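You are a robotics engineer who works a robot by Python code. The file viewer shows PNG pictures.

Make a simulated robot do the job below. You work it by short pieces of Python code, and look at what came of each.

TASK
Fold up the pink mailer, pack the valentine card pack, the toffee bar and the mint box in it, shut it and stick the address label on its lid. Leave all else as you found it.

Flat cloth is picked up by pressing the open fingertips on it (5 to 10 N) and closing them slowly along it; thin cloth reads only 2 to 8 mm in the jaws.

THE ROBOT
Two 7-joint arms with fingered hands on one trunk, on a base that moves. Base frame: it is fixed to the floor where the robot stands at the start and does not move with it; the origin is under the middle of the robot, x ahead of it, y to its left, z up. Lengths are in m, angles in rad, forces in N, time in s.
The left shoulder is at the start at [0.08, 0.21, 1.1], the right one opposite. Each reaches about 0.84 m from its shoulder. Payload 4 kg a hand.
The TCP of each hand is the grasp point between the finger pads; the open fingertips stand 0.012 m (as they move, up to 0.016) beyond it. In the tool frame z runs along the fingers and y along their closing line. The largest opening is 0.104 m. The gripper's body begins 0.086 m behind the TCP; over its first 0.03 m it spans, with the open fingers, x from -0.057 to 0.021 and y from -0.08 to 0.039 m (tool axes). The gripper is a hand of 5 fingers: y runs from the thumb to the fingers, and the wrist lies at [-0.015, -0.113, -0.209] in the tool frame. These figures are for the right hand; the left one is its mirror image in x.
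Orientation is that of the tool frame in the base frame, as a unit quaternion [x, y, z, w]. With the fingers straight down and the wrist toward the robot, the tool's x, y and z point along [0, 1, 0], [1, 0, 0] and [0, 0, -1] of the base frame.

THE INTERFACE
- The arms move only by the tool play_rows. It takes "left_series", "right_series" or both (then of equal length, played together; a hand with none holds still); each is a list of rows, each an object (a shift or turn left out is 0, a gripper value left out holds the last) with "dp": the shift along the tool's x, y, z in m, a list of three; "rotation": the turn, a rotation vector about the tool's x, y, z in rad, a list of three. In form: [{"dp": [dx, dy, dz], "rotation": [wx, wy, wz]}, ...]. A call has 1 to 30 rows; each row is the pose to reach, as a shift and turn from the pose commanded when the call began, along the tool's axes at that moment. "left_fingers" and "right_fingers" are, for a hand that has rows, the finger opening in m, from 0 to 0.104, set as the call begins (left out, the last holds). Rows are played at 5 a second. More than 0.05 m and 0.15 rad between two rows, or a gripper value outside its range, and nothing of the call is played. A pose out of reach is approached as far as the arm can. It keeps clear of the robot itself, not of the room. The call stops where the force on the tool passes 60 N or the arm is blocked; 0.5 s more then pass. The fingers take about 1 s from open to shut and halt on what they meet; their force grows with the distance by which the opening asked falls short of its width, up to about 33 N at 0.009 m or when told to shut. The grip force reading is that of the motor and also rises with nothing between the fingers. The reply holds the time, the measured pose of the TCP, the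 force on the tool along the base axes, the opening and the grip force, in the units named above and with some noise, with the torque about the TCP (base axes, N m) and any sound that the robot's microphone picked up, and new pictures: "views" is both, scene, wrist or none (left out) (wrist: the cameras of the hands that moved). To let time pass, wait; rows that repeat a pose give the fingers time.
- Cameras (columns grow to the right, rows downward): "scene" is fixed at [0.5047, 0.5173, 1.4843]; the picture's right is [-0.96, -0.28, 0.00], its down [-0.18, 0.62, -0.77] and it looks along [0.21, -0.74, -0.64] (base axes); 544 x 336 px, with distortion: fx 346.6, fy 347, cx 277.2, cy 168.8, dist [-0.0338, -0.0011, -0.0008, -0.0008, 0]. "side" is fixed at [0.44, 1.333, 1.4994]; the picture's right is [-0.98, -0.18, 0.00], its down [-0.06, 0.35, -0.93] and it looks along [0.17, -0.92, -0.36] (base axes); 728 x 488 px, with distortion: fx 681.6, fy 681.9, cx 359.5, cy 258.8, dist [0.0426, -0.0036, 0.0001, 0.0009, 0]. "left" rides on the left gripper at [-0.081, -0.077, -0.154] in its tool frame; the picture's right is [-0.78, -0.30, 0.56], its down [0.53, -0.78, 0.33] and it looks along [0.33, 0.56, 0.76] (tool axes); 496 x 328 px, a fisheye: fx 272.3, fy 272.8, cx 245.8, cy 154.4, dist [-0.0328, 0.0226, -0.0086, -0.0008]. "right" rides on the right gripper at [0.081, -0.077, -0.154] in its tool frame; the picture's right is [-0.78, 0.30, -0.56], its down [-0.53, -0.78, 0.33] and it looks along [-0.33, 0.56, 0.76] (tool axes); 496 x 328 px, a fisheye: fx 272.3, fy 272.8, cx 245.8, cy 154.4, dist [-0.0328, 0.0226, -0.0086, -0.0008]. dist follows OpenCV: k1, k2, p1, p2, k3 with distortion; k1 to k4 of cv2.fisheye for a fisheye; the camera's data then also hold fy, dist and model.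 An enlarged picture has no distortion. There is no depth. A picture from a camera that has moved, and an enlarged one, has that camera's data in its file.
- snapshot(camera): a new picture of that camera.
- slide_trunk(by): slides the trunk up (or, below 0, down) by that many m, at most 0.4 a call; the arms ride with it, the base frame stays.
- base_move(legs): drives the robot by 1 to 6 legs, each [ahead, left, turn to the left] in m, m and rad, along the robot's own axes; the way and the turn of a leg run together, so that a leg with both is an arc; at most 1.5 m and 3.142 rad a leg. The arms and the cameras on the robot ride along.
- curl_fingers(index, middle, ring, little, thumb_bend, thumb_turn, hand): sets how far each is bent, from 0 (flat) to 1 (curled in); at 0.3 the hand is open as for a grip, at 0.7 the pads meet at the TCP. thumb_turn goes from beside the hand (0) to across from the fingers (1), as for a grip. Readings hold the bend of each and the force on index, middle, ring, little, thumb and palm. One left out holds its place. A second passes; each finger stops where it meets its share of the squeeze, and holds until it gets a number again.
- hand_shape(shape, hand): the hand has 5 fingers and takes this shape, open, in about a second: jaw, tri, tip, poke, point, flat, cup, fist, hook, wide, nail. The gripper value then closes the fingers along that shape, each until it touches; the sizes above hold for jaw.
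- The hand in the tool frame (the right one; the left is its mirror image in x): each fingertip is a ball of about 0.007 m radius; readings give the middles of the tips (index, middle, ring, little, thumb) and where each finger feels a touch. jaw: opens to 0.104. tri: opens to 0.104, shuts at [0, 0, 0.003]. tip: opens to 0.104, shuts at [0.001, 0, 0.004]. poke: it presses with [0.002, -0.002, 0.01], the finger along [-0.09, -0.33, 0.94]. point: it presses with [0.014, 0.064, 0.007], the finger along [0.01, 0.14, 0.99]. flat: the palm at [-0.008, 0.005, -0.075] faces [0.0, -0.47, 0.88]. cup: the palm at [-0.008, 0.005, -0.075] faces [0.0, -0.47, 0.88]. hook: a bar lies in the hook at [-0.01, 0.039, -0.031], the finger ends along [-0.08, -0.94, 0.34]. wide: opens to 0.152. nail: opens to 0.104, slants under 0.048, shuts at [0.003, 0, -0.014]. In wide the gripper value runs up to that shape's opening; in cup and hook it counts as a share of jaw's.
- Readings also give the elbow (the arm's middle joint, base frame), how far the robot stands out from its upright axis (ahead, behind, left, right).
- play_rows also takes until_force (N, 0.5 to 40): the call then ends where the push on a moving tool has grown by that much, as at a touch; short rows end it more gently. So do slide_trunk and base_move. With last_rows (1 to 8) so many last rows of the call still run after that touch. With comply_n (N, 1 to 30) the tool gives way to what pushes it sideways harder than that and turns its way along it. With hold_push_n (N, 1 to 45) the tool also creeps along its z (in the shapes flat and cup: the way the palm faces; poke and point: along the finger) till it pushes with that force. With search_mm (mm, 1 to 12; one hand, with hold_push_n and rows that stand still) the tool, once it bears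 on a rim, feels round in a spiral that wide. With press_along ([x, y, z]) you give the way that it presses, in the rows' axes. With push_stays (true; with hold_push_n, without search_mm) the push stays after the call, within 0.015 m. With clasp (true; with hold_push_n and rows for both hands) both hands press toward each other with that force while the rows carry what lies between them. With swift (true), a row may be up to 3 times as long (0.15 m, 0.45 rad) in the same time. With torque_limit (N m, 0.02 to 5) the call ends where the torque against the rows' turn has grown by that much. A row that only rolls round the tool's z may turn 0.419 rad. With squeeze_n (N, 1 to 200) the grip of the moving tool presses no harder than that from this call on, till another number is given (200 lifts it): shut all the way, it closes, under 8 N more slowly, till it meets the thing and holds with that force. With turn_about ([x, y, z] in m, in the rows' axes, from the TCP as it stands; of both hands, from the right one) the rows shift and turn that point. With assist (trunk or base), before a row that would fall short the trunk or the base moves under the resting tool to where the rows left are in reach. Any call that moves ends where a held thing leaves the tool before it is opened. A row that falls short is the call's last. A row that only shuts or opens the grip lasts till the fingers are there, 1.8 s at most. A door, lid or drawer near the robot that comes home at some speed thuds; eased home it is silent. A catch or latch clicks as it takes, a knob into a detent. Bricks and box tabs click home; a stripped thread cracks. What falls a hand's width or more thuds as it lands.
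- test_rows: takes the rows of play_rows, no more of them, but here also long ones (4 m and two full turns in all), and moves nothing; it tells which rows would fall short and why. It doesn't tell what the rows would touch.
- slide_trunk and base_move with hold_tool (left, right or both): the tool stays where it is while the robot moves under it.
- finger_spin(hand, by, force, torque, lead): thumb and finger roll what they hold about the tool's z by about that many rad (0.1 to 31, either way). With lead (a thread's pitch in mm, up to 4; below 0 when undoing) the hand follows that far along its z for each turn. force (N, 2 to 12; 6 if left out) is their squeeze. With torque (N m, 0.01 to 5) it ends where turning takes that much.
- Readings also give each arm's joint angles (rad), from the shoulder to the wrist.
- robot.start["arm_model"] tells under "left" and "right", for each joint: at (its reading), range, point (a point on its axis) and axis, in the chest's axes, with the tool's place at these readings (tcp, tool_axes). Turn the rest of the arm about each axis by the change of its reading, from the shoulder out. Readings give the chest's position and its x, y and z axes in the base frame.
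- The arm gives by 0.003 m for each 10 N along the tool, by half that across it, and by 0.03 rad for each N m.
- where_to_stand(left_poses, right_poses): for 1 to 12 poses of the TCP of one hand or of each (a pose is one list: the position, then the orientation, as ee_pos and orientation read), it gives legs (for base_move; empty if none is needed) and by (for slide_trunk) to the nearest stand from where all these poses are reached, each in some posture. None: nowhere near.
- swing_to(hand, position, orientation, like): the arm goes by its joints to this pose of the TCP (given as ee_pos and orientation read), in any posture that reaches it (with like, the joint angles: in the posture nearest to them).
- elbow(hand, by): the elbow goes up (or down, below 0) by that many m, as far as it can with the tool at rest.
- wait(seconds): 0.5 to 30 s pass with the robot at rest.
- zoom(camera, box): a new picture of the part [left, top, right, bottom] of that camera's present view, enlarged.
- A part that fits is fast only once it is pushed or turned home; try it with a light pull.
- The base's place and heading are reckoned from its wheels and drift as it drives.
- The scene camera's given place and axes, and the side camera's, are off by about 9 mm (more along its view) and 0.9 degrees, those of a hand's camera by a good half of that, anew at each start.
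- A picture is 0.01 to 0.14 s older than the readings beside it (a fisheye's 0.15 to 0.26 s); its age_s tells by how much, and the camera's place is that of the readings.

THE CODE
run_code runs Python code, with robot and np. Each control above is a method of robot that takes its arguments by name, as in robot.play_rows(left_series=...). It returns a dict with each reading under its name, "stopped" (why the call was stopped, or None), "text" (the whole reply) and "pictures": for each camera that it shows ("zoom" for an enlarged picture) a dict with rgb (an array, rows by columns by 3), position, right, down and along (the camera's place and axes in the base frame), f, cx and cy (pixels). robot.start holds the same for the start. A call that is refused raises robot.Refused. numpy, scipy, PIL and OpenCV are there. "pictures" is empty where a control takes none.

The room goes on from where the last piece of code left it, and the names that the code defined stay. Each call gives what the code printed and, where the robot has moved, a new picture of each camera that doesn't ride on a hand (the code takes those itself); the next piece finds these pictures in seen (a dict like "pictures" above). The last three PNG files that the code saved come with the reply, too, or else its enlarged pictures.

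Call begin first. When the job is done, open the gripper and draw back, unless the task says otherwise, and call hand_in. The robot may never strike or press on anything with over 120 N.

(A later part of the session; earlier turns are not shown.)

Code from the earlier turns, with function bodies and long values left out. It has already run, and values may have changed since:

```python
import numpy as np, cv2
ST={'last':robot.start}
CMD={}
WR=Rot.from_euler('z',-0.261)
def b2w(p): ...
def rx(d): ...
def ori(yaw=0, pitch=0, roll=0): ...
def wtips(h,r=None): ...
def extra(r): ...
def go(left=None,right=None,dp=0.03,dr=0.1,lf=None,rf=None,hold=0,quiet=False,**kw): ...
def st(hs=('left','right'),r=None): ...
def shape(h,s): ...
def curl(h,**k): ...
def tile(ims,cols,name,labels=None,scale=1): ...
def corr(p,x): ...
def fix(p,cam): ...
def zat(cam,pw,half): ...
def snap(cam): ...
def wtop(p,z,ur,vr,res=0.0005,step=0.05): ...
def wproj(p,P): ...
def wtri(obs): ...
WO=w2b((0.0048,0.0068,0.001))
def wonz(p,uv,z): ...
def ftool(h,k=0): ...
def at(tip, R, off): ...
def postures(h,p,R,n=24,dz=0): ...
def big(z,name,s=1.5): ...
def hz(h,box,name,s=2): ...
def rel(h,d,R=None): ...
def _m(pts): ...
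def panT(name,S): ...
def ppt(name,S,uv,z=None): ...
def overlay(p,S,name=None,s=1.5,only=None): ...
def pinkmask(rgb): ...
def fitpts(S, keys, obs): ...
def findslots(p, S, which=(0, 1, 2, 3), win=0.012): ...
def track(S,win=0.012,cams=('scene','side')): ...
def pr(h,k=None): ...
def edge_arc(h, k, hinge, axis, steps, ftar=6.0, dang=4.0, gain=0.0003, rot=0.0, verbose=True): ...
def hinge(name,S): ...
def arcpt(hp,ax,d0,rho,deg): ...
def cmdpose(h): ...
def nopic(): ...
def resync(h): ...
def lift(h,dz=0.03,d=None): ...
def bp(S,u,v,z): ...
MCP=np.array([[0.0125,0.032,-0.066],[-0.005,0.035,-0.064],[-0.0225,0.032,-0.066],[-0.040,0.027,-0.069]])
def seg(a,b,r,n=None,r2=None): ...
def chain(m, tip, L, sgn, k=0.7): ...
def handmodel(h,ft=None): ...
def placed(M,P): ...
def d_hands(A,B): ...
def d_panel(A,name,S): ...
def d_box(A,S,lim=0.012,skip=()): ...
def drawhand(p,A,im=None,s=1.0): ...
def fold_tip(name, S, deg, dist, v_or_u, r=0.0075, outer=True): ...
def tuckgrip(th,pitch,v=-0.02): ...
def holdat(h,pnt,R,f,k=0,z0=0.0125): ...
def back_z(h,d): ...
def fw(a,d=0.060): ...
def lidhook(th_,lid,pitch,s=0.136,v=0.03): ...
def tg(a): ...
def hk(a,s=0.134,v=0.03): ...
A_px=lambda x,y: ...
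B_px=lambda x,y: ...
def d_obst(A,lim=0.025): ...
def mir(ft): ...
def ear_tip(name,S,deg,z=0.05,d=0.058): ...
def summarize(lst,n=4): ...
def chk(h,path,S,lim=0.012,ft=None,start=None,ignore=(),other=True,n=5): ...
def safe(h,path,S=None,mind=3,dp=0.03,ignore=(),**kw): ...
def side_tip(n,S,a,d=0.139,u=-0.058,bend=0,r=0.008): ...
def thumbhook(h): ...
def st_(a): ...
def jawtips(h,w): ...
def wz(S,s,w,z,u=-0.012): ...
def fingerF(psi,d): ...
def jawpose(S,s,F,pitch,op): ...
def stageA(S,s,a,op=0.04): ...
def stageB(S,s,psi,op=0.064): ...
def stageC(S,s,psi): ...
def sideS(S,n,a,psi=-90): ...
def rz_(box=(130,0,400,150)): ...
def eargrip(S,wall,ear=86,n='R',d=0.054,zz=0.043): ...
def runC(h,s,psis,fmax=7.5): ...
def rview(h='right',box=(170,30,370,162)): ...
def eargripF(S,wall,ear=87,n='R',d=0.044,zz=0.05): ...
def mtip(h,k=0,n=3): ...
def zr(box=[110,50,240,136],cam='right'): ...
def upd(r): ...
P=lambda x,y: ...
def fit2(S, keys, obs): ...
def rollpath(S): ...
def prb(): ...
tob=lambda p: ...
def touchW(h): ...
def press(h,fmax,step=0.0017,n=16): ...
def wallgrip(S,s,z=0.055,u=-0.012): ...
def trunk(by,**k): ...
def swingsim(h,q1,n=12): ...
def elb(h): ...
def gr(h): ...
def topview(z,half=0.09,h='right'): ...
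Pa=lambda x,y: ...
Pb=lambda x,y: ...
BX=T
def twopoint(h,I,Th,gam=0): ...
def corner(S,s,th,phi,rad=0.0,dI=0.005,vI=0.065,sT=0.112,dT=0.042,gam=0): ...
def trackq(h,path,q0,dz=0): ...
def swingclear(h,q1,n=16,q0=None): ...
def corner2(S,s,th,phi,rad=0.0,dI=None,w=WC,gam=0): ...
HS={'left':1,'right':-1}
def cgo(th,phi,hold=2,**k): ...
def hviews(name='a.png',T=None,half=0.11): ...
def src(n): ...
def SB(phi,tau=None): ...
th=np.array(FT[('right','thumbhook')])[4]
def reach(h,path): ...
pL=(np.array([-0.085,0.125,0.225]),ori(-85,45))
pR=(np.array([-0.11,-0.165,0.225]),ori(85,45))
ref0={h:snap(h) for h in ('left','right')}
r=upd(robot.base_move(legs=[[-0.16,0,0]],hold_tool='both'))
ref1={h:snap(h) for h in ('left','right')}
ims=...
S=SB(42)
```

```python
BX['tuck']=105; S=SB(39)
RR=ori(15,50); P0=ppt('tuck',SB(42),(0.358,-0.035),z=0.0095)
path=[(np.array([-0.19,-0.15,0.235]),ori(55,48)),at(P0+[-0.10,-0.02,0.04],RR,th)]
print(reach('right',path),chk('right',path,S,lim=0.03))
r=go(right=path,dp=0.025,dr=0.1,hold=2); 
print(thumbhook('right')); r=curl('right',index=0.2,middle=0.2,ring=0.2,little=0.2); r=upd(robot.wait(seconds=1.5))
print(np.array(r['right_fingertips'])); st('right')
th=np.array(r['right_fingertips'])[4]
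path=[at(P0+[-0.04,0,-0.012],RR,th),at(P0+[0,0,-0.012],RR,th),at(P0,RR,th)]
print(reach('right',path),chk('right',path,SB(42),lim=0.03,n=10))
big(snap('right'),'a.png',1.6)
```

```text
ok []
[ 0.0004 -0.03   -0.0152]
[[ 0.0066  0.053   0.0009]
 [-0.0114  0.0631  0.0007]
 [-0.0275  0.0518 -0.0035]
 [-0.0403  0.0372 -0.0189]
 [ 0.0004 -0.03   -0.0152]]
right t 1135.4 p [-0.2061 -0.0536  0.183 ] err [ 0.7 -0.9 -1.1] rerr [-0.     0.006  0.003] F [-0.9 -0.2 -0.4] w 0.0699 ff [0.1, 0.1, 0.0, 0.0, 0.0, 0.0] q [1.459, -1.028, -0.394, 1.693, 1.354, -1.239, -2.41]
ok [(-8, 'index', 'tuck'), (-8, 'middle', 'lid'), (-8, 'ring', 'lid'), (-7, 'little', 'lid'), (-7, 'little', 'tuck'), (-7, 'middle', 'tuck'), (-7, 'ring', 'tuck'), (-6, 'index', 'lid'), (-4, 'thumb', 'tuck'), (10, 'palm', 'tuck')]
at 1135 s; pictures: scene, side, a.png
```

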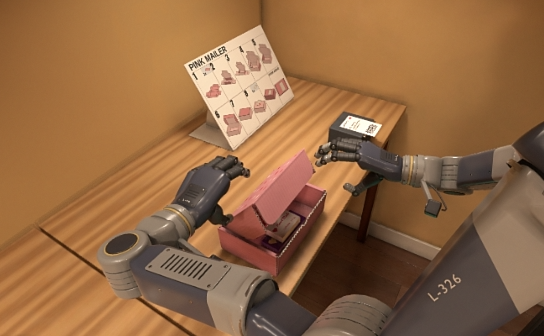

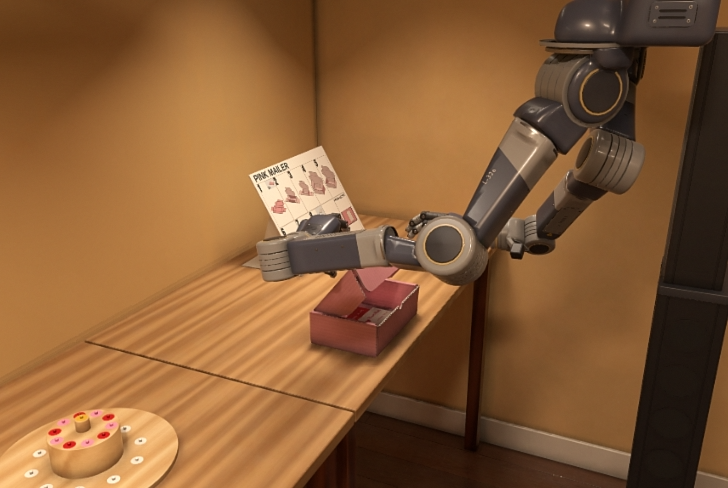

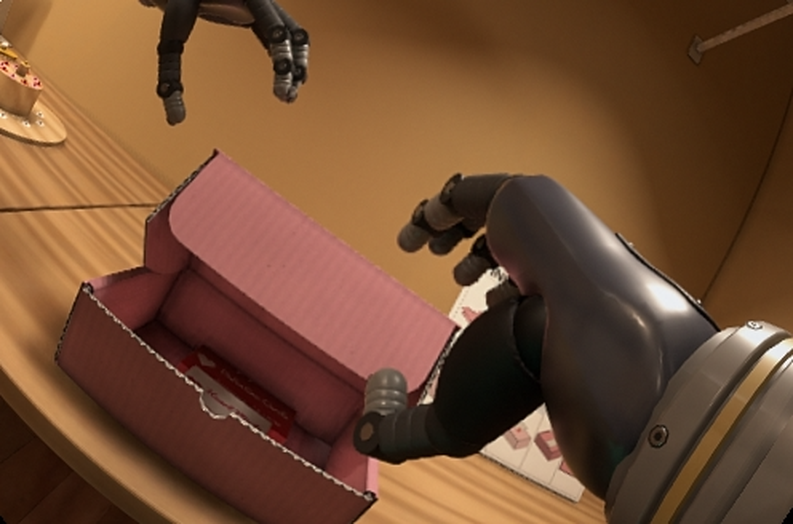

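```python
r=curl('right',index=0.0,middle=0.0,ring=0.0,little=0.0); r=upd(robot.wait(seconds=2.5))
print(np.array(r['right_fingertips']), {k:v for k,v in r.items() if 'right' in k and 'bend' in k}); print(MCP)
th=np.array(r['right_fingertips'])[4]
for ph in (40,44):
  for pit in (50,58,66):
    R=ori(15,pit); P0=ppt('tuck',SB(ph),(0.360,-0.035),z=0.0105)
    path=[at(P0+[-0.05,0,-0.010],R,th),at(P0+[0,0,-0.010],R,th),at(P0,R,th)]
    print(ph,pit,np.round(tob(P0),4),reach('right',path),chk('right',path,SB(ph),lim=0.025,n=7))
```

```text
[[ 0.0123  0.0974 -0.0251]
 [-0.0107  0.1058 -0.0203]
 [-0.0329  0.0966 -0.0245]
 [-0.053   0.076  -0.0369]
 [ 0.0004 -0.03   -0.0152]] {'right_bend': [0.0, 0.01, 0.0, 0.0, 0.4, 1.0]}
[[ 0.0125  0.032  -0.066 ]
 [-0.005   0.035  -0.064 ]
 [-0.0225  0.032  -0.066 ]
 [-0.04    0.021  -0.069 ]]
40 50 [-0.0461 -0.035   0.1325] ok [(-3, 'thumb', 'tuck'), (10, 'ring', 'tuck'), (11, 'little', 'tuck'), (11, 'ring', 'lid'), (12, 'little', 'lid'), (12, 'middle', 'tuck'), (12, 'palm', 'tuck')]
40 58 [-0.0461 -0.035   0.1325] ok [(-2, 'thumb', 'tuck'), (16, 'ring', 'tuck'), (17, 'ring', 'lid'), (18, 'little', 'tuck'), (19, 'little', 'lid'), (19, 'middle', 'tuck'), (19, 'palm', 'tuck')]
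40 66 [-0.0461 -0.035   0.1325] ok [(-1, 'thumb', 'tuck'), (23, 'ring', 'tuck'), (24, 'ring', 'lid'), (25, 'thumb', 'front')]
44 50 [-0.0499 -0.035   0.1238] ok [(-4, 'thumb', 'tuck'), (7, 'little', 'tuck'), (8, 'little', 'lid'), (8, 'palm', 'tuck'), (8, 'ring', 'lid'), (8, 'ring', 'tuck'), (9, 'middle', 'tuck')]
44 58 [-0.0499 -0.035   0.1238] ok [(-3, 'thumb', 'tuck'), (13, 'ring', 'tuck'), (14, 'little', 'tuck'), (14, 'ring', 'lid'), (15, 'little', 'lid'), (15, 'middle', 'tuck'), (16, 'middle', 'lid')]
44 66 [-0.0499 -0.035   0.1238] ok [(-2, 'thumb', 'tuck'), (16, 'thumb', 'front'), (19, 'ring', 'tuck'), (20, 'ring', 'lid'), (21, 'little', 'tuck'), (22, 'little', 'lid'), (22, 'palm', 'tuck')]
at 1139 s; pictures: scene, side
```

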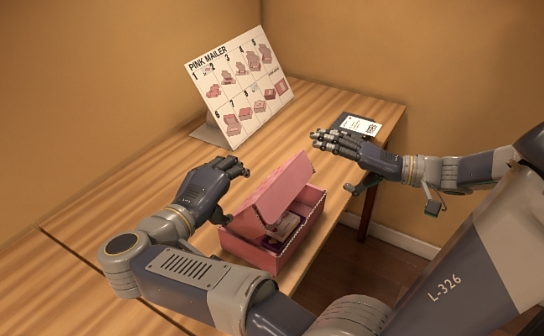

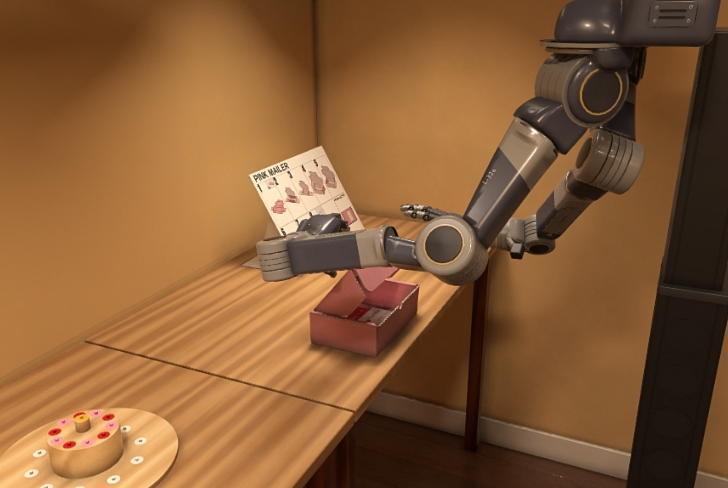

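```python
RL=ori(-85,45); S=SB(39)
r=go(left=CMD['left'],lf=0.104,hold=6); iL=ftool('left',0); print(iL)
def IL(phi,gap=0.0,s=0.131,v=0.055): return ppt('lid',SB(phi),(0.149+s,v),z=-0.007-gap)
path=[at(IL(39,0.03),RL,iL),at(IL(39,0.008),RL,iL)]
print(reach('left',path+[at(IL(44),RL,iL)]),chk('left',path,S,lim=0.02))
r=go(left=path,dp=0.012,hold=2); pr('left',0)
for ph in (38,39,40,41,42,43):
    r=go(left=at(IL(ph),RL,iL),dp=0.003,hold=2); pr('left',0)
RR=ori(15,58); P0=ppt('tuck',SB(43),(0.360,-0.035),z=0.0105)
r=go(right=at(P0+[-0.055,0,-0.011],RR,th),dp=0.015,hold=3); pr('right',4)
S=SB(43)
tile([overlay(zat('right',ppt('tuck',S,(0.35,0.0)),0.13),S,None,1.3,only=['lid','tuck','front']),overlay(zat('left',ppt('tuck',S,(0.33,0.1)),0.11),S,None,1.3,only=['lid','tuck','front'])],2,'a.png')
overlay(zat('scene',[-0.1,0,0.12],0.18),S,'b.png',1.6,only=['lid','tuck','front','outL'])
```

```text
[-0.0061  0.0581  0.0036]
ok [(7, 'index', 'lid'), (14, 'index', 'tuck')]
l [-0.0797  0.0508  0.1859] F [ 0.4 -0.6  1. ] [0.0, 0.0, 0.1, 0.1, 0.1, 0.0] None
l [-0.0851  0.0493  0.1825] F [-0.1  0.2 -0.1] [0.1, 0.1, 0.0, 0.0, 0.1, 0.1] None
l [-0.0865  0.0497  0.1828] F [ 0.3 -0.4 -0.2] [0.0, 0.0, 0.0, 0.0, 0.0, 0.0] None
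l [-0.0878  0.0508  0.1826] F [ 0.4 -0.1  0.5] [0.5, 0.1, 0.1, 0.0, 0.1, 0.0] [-0.0111, 0.055, 0.0045]
l [-0.0888  0.0536  0.1757] F [ 0.4 -1.   1.3] [1.5, 0.0, 0.1, 0.0, 0.1, 0.0] [-0.0101, 0.049, 0.0071]
l [-0.091   0.0551  0.1721] F [ 1.2 -1.   1.3] [1.7, 0.0, 0.0, 0.0, 0.0, 0.0] [-0.0105, 0.047, 0.0066]
l [-0.0941  0.0546  0.1709] F [ 0.7 -0.3  1.5] [1.2, 0.0, 0.0, 0.0, 0.1, 0.0] [-0.0099, 0.0461, 0.0073]
r [-0.1921 -0.0405  0.1154] F [ 0.1  0.2 -0.4] [0.0, 0.1, 0.0, 0.0, 0.0, 0.0] None
at 1151 s; pictures: scene, side, a.png, b.png
```

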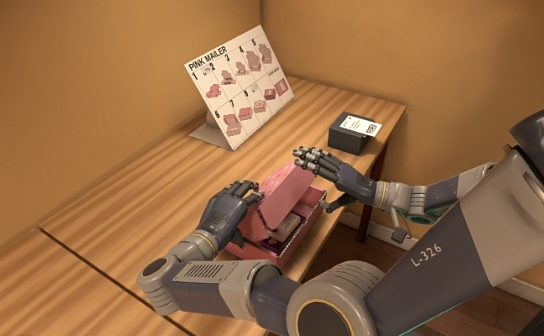

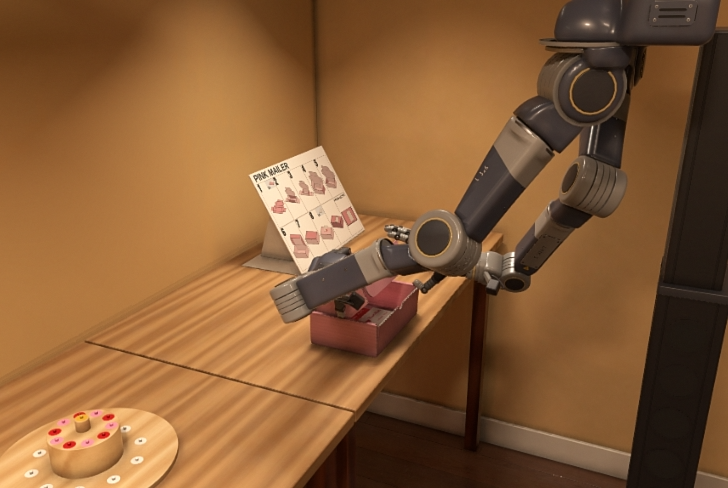

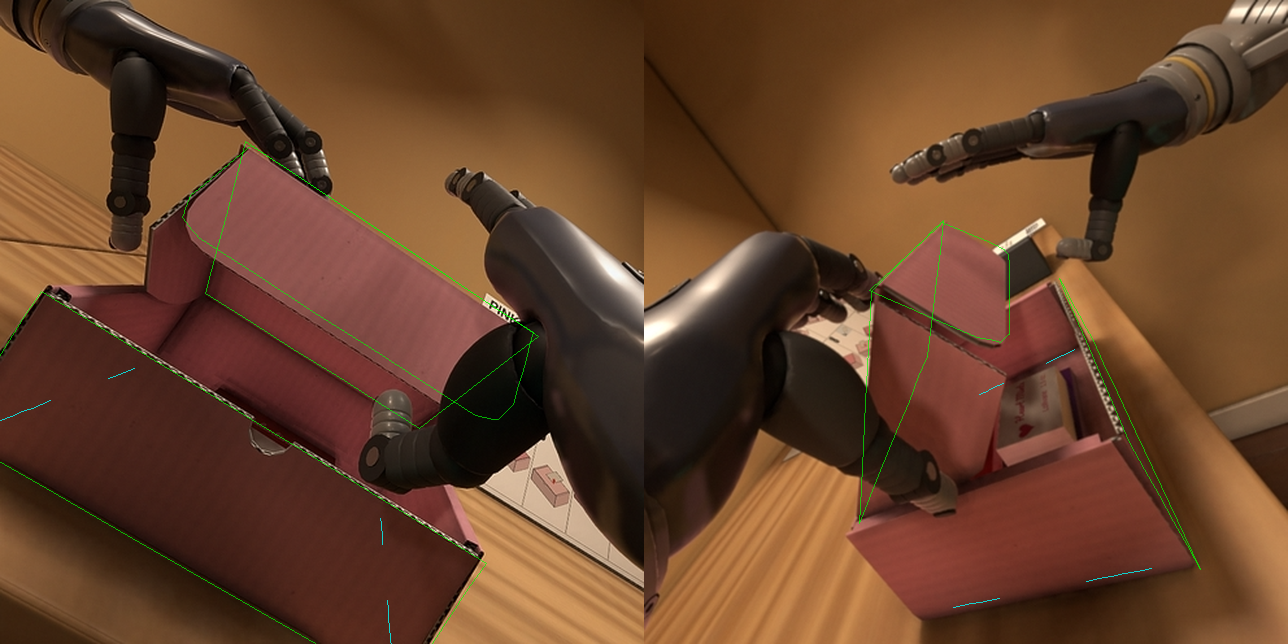

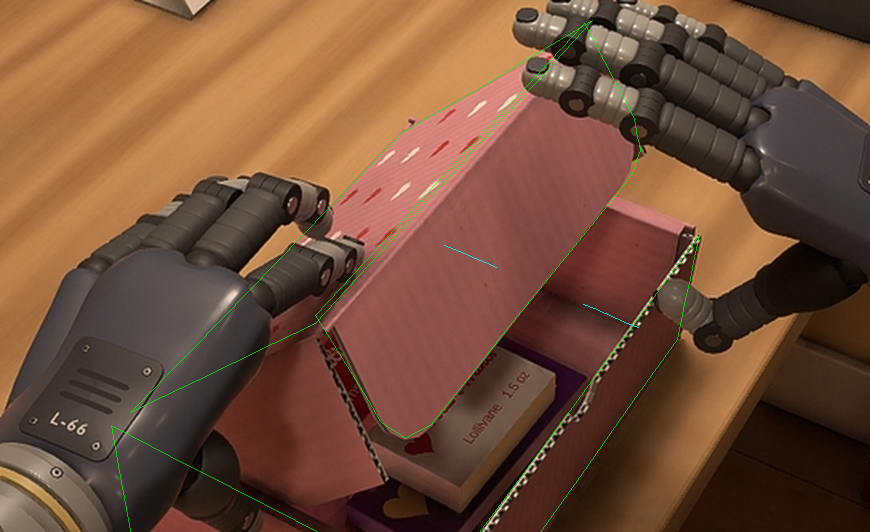

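```python
PH=44.5; S=SB(PH,104)
def TH(tau,ph=None,d=0.0625,v=-0.035): return ppt('tuck',SB(PH if ph is None else ph,tau),(0.298+d,v),z=0.0105)
P0=TH(104); print(np.round(tob(P0),4))
Pl=P0.copy(); Pl[2]=0.1085
r=go(right=[at(Pl+[-0.05,0,0],RR,th),at(Pl+[0.002,0,0],RR,th)],dp=0.007,hold=2); pr('right',4); pr('left',0)
for tau in (104,98,92,86):
    r=go(right=at(TH(tau),RR,th),dp=0.004,hold=1); print(tau,end=' '); pr('right',4); pr('left',0)
S=SB(PH,86)
def v2(S,n='a.png'):
    tile([overlay(zat('right',ppt('tuck',S,(0.35,0.0)),0.13),S,None,1.3,only=['lid','tuck','front']),overlay(zat('left',ppt('tuck',S,(0.33,0.1)),0.11),S,None,1.3,only=['lid','tuck','front'])],2,n)
v2(S)
```

```text
[-0.0516 -0.035   0.1227]
r [-0.1365 -0.0393  0.109 ] F [0.1 0.5 0.2] [0.0, 0.1, 0.0, 0.0, 0.0, 0.0] None
l [-0.0937  0.0498  0.1788] F [ 0.7 -0.8 -0.1] [0.2, 0.0, 0.0, 0.0, 0.1, 0.0] None
104 r [-0.1404 -0.0382  0.1212] F [-1.3  0.2 -1.3] [0.0, 0.1, 0.1, 0.0, 0.7, 0.1] [0.0023, -0.0267, -0.0198]
l [-0.0926  0.0514  0.1792] F [ 1.1 -0.2  1.1] [1.3, 0.0, 0.0, 0.0, 0.1, 0.0] [-0.01, 0.0564, 0.0049]
98 r [-0.1463 -0.0397  0.1249] F [ 0.7 -0.3 -0.8] [0.0, 0.0, 0.1, 0.0, 0.8, 0.1] [0.0021, -0.0257, -0.019]
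l [-0.0922  0.0505  0.1794] F [ 1.5 -0.4  0.7] [1.9, 0.0, 0.0, 0.1, 0.0, 0.0] [-0.0104, 0.0557, 0.0044]
92 r [-0.1513 -0.0389  0.1282] F [-0.4  0.2  0.2] [0.0, 0.1, 0.1, 0.1, 0.7, 0.0] [0.0011, -0.0261, -0.0201]
l [-0.0924  0.0505  0.1792] F [-0.1  0.4  1.3] [1.7, 0.0, 0.0, 0.0, 0.1, 0.1] [-0.0101, 0.056, 0.0052]
86 r [-0.1581 -0.0396  0.1326] F [-0.1 -1.1 -1. ] [0.1, 0.1, 0.0, 0.1, 1.3, 0.0] [0.001, -0.0253, -0.02]
l [-0.0916  0.0532  0.1768] F [ 1.4 -0.1  0.7] [1.8, 0.0, 0.0, 0.0, 0.0, 0.1] [-0.0103, 0.0537, 0.0059]
at 1158 s; pictures: scene, side, a.png
```

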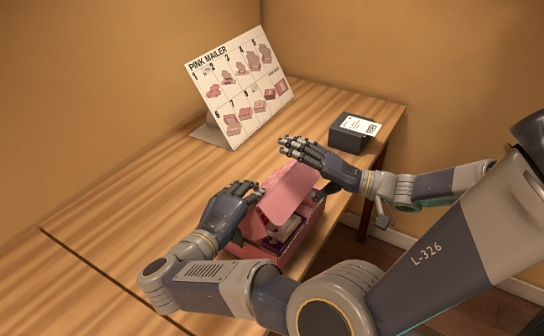

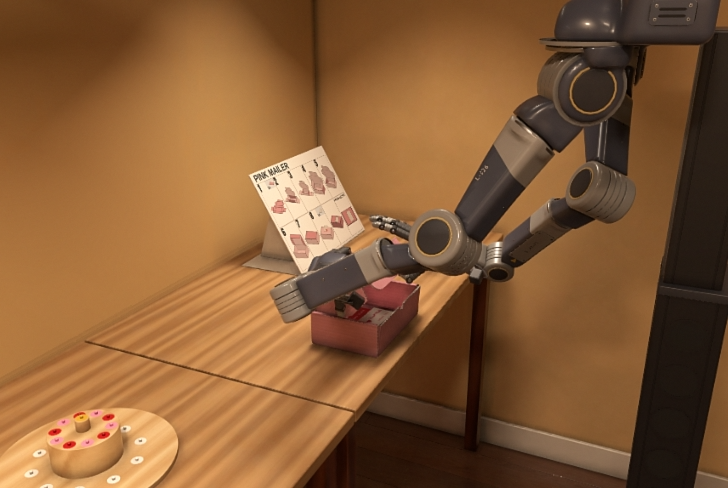

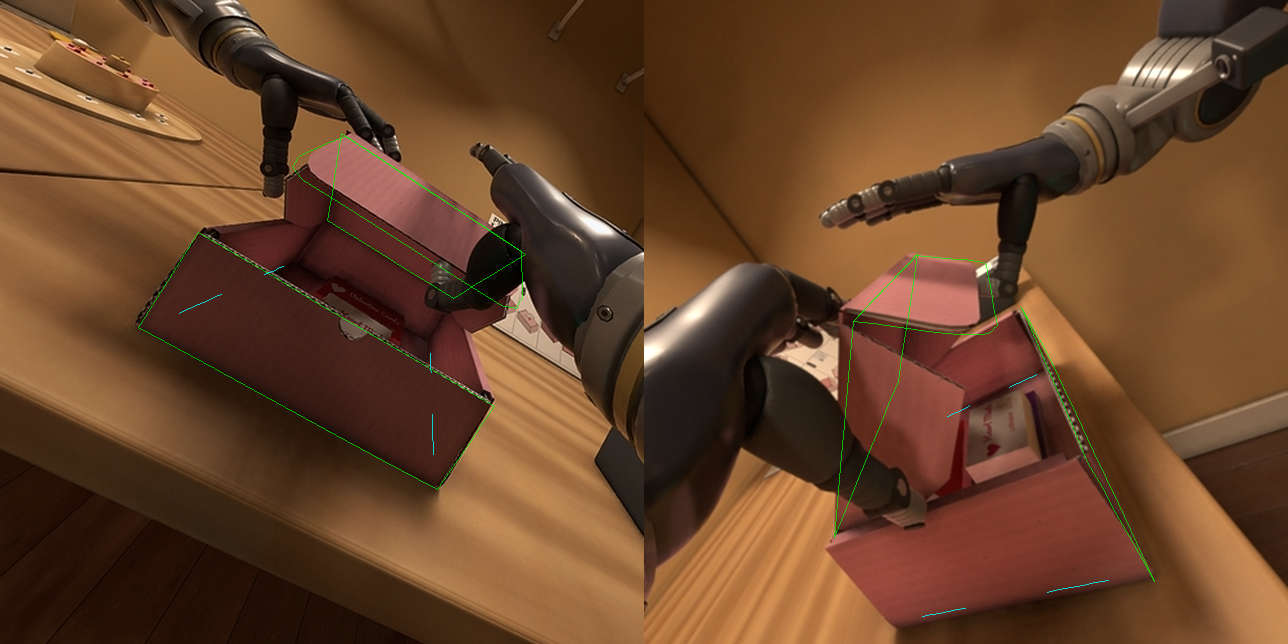

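```python
PH=41.5
print(np.round(TH(100,d=0.057),4))
r=go(right=[at([-0.146,-0.0395,0.120],RR,th),at([-0.131,-0.0395,0.121],RR,th)],left=at(IL(44.5),RL,iL),dp=0.005,hold=1); pr('right',4); pr('left',0)
for tau in (104,97,90,83,76):
    r=go(right=at(TH(tau,d=0.057),RR,th),dp=0.004,hold=1); print(tau,end=' '); pr('right',4); pr('left',0)
v2(SB(PH,76))
```

```text
[-0.1377 -0.0394  0.1357]
r [-0.132  -0.0388  0.1214] F [ 0.6 -0.8 -1. ] [0.1, 0.0, 0.0, 0.1, 0.1, 0.0] None
l [-0.0947  0.0501  0.1746] F [0.3 1.  0.9] [0.4, 0.0, 0.1, 0.0, 0.1, 0.0] [-0.0109, 0.0559, 0.0051]
104 r [-0.1346 -0.0399  0.1333] F [-0.3  0.1 -1.3] [0.1, 0.0, 0.0, 0.0, 1.4, 0.0] [-0.0053, -0.0396, -0.0346]
l [-0.0943  0.0512  0.1785] F [2.1 0.2 2.4] [2.4, 0.1, 0.0, 0.1, 0.0, 0.0] [-0.0088, 0.0566, 0.0045]
97 r [-0.1398 -0.038   0.1373] F [-1.1  0.5 -0.7] [0.0, 0.0, 0.0, 0.0, 1.3, 0.0] [-0.0035, -0.0411, -0.0303]
l [-0.0965  0.0515  0.1766] F [ 2.5 -0.9  3.2] [3.1, 0.1, 0.0, 0.0, 0.0, 0.1] [-0.01, 0.0553, 0.0052]
90 r [-0.1457 -0.0386  0.1416] F [-0.1  0.2 -2. ] [0.0, 0.0, 0.0, 0.0, 2.3, 0.0] [-0.0039, -0.0422, -0.0284]
l [-0.094   0.0526  0.1721] F [ 1.1 -1.5  4.2] [4.4, 0.1, 0.0, 0.0, 0.0, 0.0] [-0.0091, 0.051, 0.0058]
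83 r [-0.1513 -0.0391  0.1462] F [ 0.  -0.1 -2.7] [0.1, 0.0, 0.0, 0.0, 3.2, 0.0] [-0.0029, -0.0418, -0.0282]
l [-0.0946  0.0532  0.1701] F [ 1.3 -0.9  3.8] [4.1, 0.1, 0.0, 0.0, 0.0, 0.0] [-0.0096, 0.0499, 0.0066]
76 r [-0.1564 -0.0377  0.1493] F [-0.3  0.1 -2.5] [0.1, 0.1, 0.1, 0.1, 3.6, 0.0] [0.0025, -0.0282, -0.0198]
l [-0.0945  0.0533  0.17  ] F [ 1.  -1.   4.3] [4.0, 0.0, 0.1, 0.0, 0.1, 0.0] [-0.0086, 0.0493, 0.0065]
at 1165 s; pictures: scene, side, a.png
```

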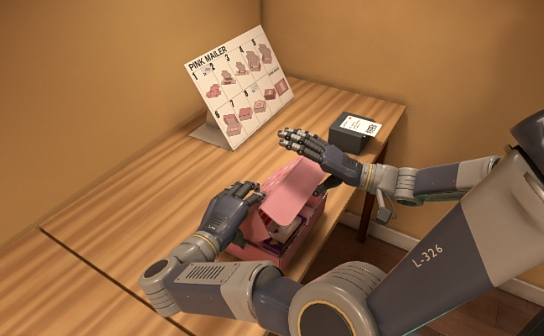

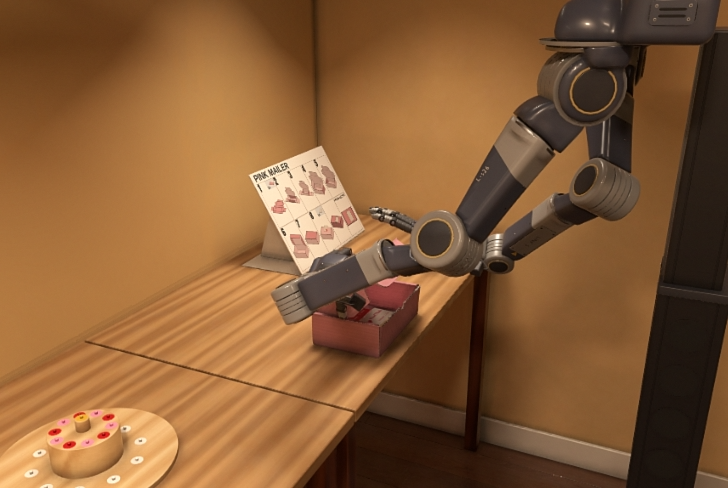

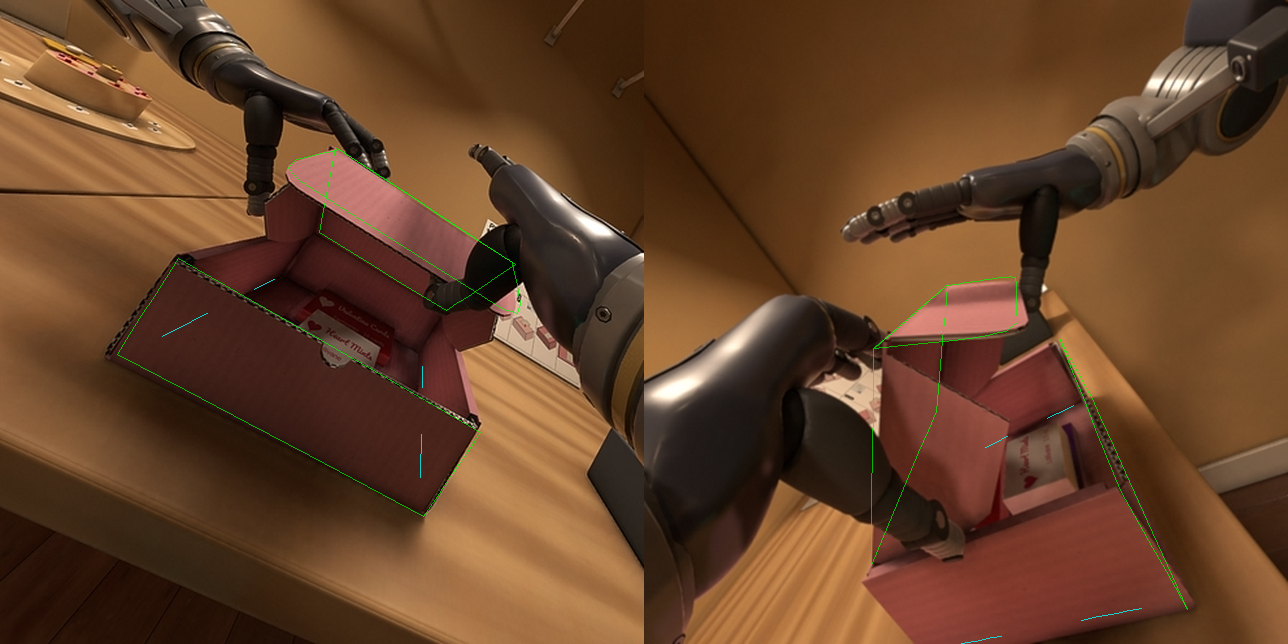

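```python
p=wtips('right')[4]; pl=CMD['left']
for k,(du,dz) in enumerate([(-0.002,0.005),(-0.004,0.010),(-0.0055,0.015),(-0.0065,0.020),(-0.007,0.025)]):
    r=go(right=at(p+[du,0,dz],RR,th),left=(pl[0]+[0,0,-0.0008*(k+1)],pl[1]),dp=0.004,hold=1); pr('right',4); pr('left',0)
    if r['right_finger forces'][4]>7 or r['left_finger forces'][0]>9: break
v2(SB(PH,55))
```

```text
r [-0.1569 -0.0365  0.1541] F [-0.7 -0.8 -2.3] [0.1, 0.1, 0.0, 0.0, 3.0, 0.1] [0.0016, -0.0285, -0.02]
l [-0.0955  0.0545  0.1701] F [ 1.3 -0.2  4.1] [4.0, 0.1, 0.0, 0.1, 0.0, 0.0] [-0.0099, 0.0492, 0.0075]
r [-0.1597 -0.037   0.1578] F [-0.5 -0.7 -1.4] [0.0, 0.0, 0.1, 0.0, 2.4, 0.0] [0.0019, -0.0269, -0.0195]
l [-0.0939  0.0544  0.1688] F [ 1.1 -0.5  4.7] [4.1, 0.1, 0.0, 0.0, 0.1, 0.0] [-0.0095, 0.0486, 0.0068]
r [-0.1612 -0.0383  0.1638] F [-0.6 -0.2 -2.1] [0.1, 0.1, 0.2, 0.0, 2.3, 0.0] [0.0028, -0.0269, -0.019]
l [-0.0941  0.0542  0.1682] F [1.5 0.2 3.8] [4.1, 0.0, 0.1, 0.1, 0.0, 0.0] [-0.0095, 0.0488, 0.0067]
r [-0.1621 -0.0369  0.168 ] F [-0.6 -0.2 -3. ] [0.0, 0.1, 0.0, 0.1, 1.8, 0.1] [0.0006, -0.0263, -0.0183]
l [-0.0933  0.0557  0.1686] F [ 1.6 -0.3  5.1] [4.6, 0.0, 0.0, 0.0, 0.1, 0.0] [-0.0086, 0.051, 0.0069]
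r [-0.1632 -0.0364  0.1737] F [-1.4 -0.4 -1.4] [0.0, 0.0, 0.0, 0.1, 2.0, 0.0] [0.0015, -0.0253, -0.0175]
l [-0.0944  0.0539  0.1664] F [1.1 1.8 5.1] [5.0, 0.0, 0.0, 0.0, 0.0, 0.0] [-0.0082, 0.0498, 0.0069]
at 1169 s; pictures: scene, side, a.png
```

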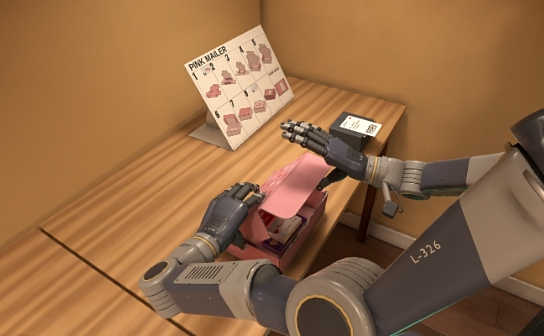

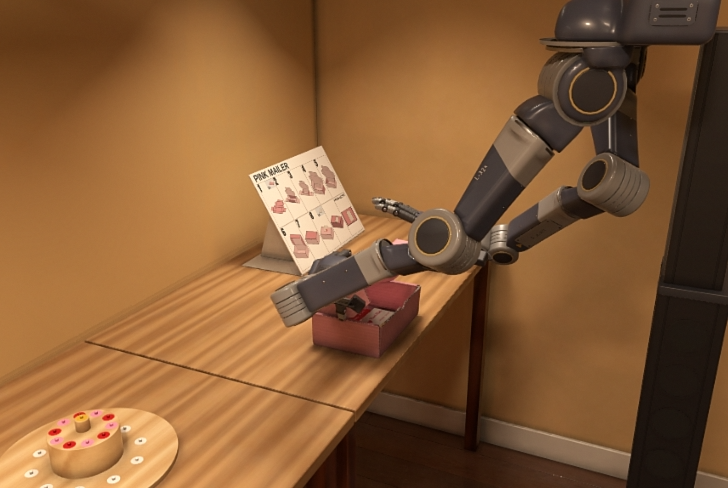

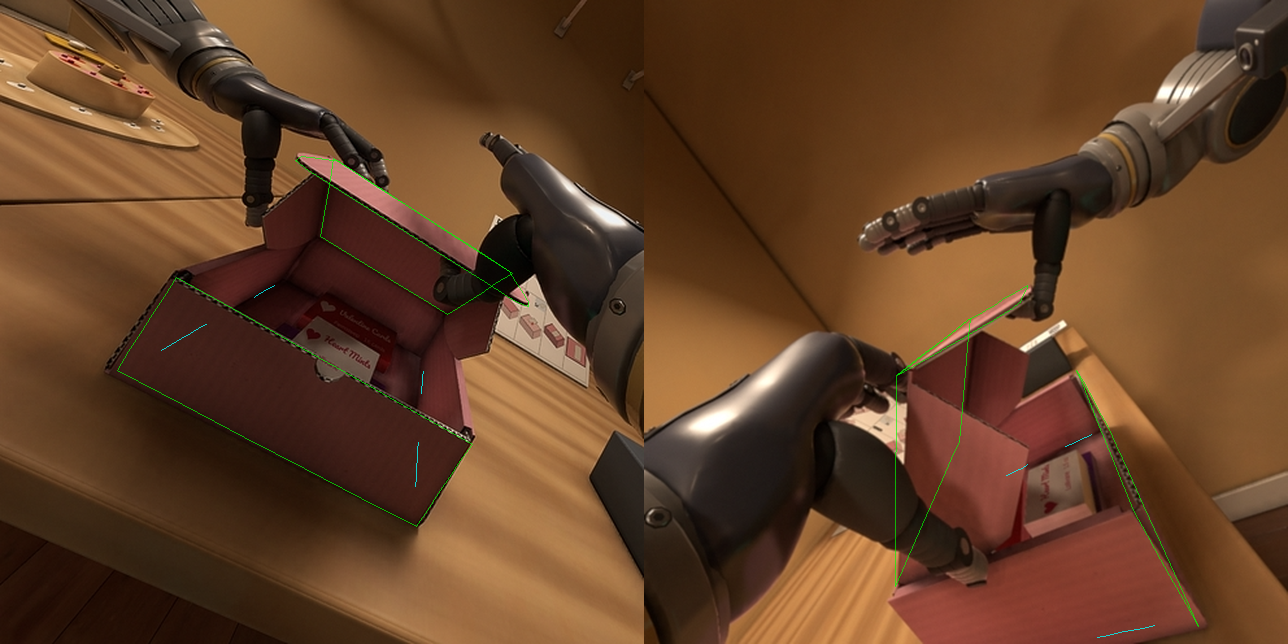

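```python
p=wtips('right')[4]
r=go(right=at(p+[0.001,0,0.007],RR,th),dp=0.004,hold=2); pr('right',4); pr('left',0)
for k in range(3):
    r=upd(robot.wait(seconds=2.5)); pr('right',4); pr('left',0)
for k,(du,dz) in enumerate([(0,0.0),(0,-0.006),(0.001,-0.012),(0.002,-0.018),(0.002,-0.024),(0.0,-0.030),(-0.003,-0.036)]):
    r=go(right=at(p+[du,0,dz],RR,th),dp=0.006,hold=1); pr('right',4); pr('left',0)
    if r['right_finger forces'][4]<0.25: break
v2(SB(43,70))
```

```text
r [-0.1626 -0.0367  0.1803] F [-1.3 -0.1 -2.2] [0.0, 0.0, 0.1, 0.0, 2.2, 0.1] [0.0004, -0.025, -0.0174]
l [-0.0942  0.0548  0.1672] F [2.6 0.2 4.9] [4.8, 0.0, 0.0, 0.1, 0.0, 0.0] [-0.009, 0.0493, 0.0055]
r [-0.1626 -0.0365  0.1802] F [-1.3  0.2 -1.6] [0.1, 0.0, 0.0, 0.0, 1.8, 0.0] [0.0011, -0.0247, -0.0173]
l [-0.0948  0.0534  0.166 ] F [1.2 0.5 5.1] [4.9, 0.0, 0.0, 0.0, 0.1, 0.0] [-0.0093, 0.0485, 0.0069]
r [-0.1626 -0.0367  0.1802] F [-1.2 -0.8 -2.1] [0.0, 0.1, 0.1, 0.0, 1.7, 0.1] [0.0004, -0.0255, -0.0169]
l [-0.0934  0.0536  0.166 ] F [0.8 0.4 5. ] [4.2, 0.1, 0.0, 0.0, 0.0, 0.1] [-0.0083, 0.0496, 0.0069]
r [-0.1625 -0.0365  0.1802] F [-0.6 -0.5 -1.4] [0.1, 0.0, 0.0, 0.0, 1.6, 0.0] [0.0005, -0.0243, -0.0168]
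l [-0.0944  0.0532  0.1672] F [1.3 1.1 3.3] [4.0, 0.0, 0.0, 0.0, 0.1, 0.0] [-0.0093, 0.0489, 0.0073]
r [-0.1627 -0.0363  0.1746] F [-0.4  0.2  0.1] [0.0, 0.0, 0.0, 0.0, 0.7, 0.0] [0.001, -0.0239, -0.0185]
l [-0.095   0.0547  0.1659] F [ 0.6 -0.7  2.3] [2.7, 0.1, 0.0, 0.1, 0.0, 0.1] [-0.0101, 0.0474, 0.0071]
r [-0.1629 -0.0361  0.1683] F [-0.7  0.2 -0.2] [0.0, 0.1, 0.0, 0.1, 0.7, 0.1] [-0.0061, -0.0387, -0.0415]
l [-0.0935  0.055   0.1641] F [ 1.1 -1.   2.3] [2.2, 0.1, 0.1, 0.0, 0.0, 0.0] [-0.0089, 0.0464, 0.0074]
r [-0.1617 -0.0363  0.1627] F [-0.8 -0.3  0.9] [0.0, 0.1, 0.0, 0.0, 0.0, 0.0] None
l [-0.0955  0.0563  0.1652] F [ 0.2 -0.5  1.9] [1.7, 0.0, 0.0, 0.1, 0.0, 0.0] [-0.0099, 0.0468, 0.0084]
at 1181 s; pictures: scene, side, a.png
```

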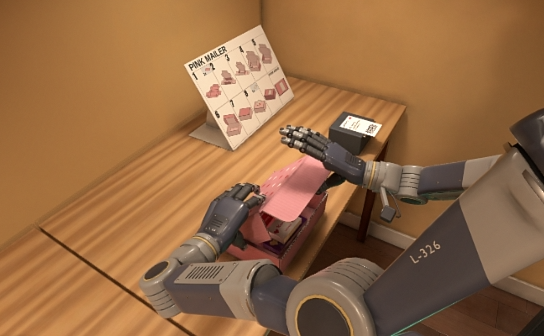

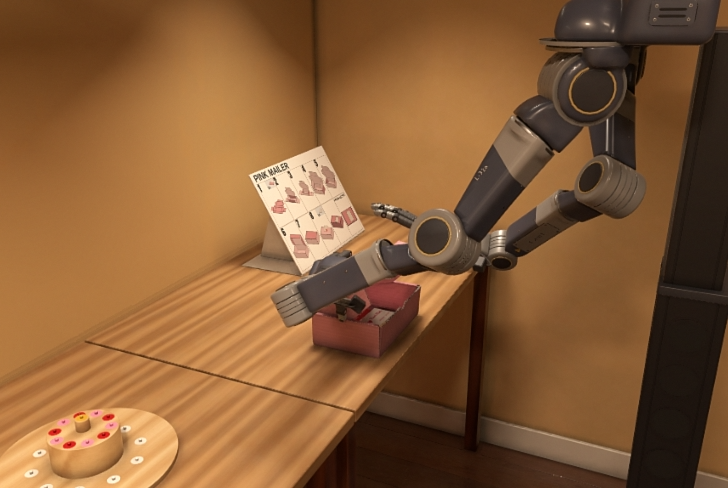

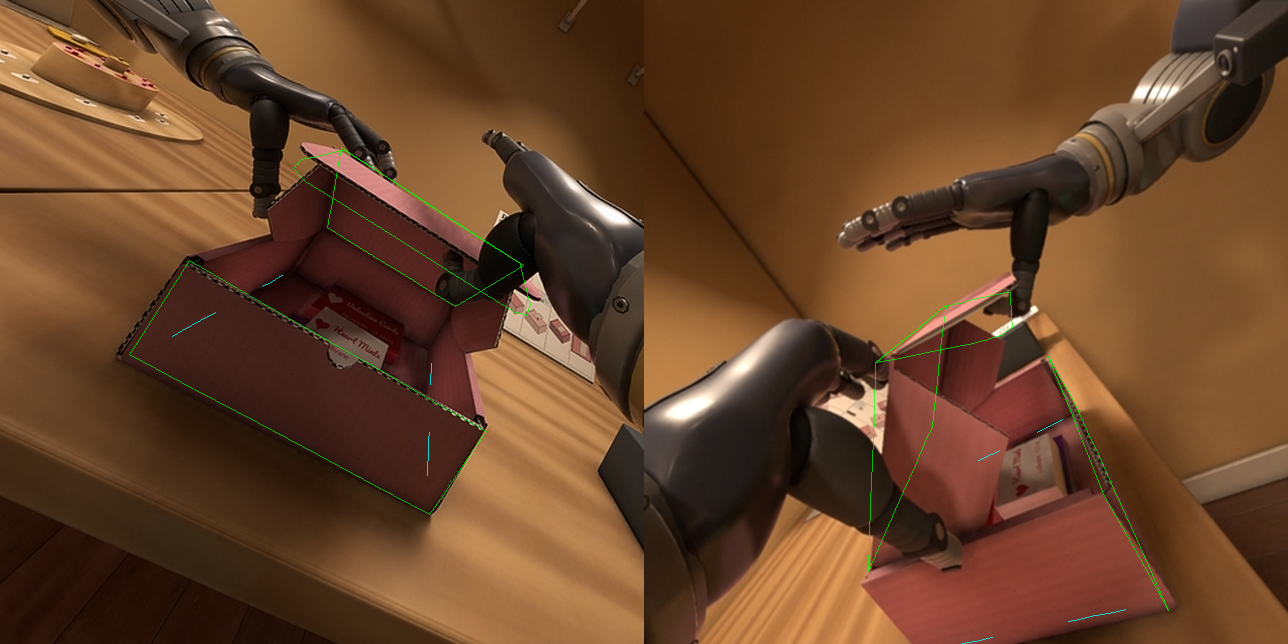

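```python
r=go(right=[rel('right',[-0.008,0,-0.008]),rel('right',[-0.05,0,-0.008]),rel('right',[-0.08,-0.01,0.02])],dp=0.012,hold=1); pr('right',4)
r=go(left=[rel('left',[0.01,0.004,0.015]),rel('left',[0.02,0.04,0.06])],dp=0.008,hold=3); pr('left',0)
shape('right','jaw'); r=upd(robot.wait(seconds=1.5)); print(np.array(r['right_fingertips']))
S=dict(SB(40,57),u=-0.093,yaw=0.8)
a=zat('scene',[-0.09,0,0.08],0.2); b=zat('side',[-0.09,0,0.09],0.2); c=zat('right',[-0.13,0,0.09],0.17)
overlay(a,S,'a.png',1.6,only=['lid','tuck','front','outL','outR']); overlay(b,S,'b.png',1.6,only=['lid','tuck','front','outL','outR']); overlay(c,S,'c.png',1.6,only=['lid','tuck','front','outL','outR'])
```

```text
r [-0.2418 -0.0465  0.1827] F [ 0.2 -0.1  0.6] [0.0, 0.1, 0.0, 0.0, 0.0, 0.0] None
l [-0.0754  0.0898  0.2298] F [ 0.1 -0.1 -0.2] [0.0, 0.0, 0.0, 0.0, 0.0, 0.0] None
[[ 0.0056  0.0578  0.0031]
 [-0.0113  0.0602  0.004 ]
 [-0.0272  0.0607 -0.0001]
 [-0.0427  0.0567 -0.0188]
 [-0.001  -0.0598  0.0016]]
at 1188 s; pictures: scene, side, a.png, b.png, c.png
```

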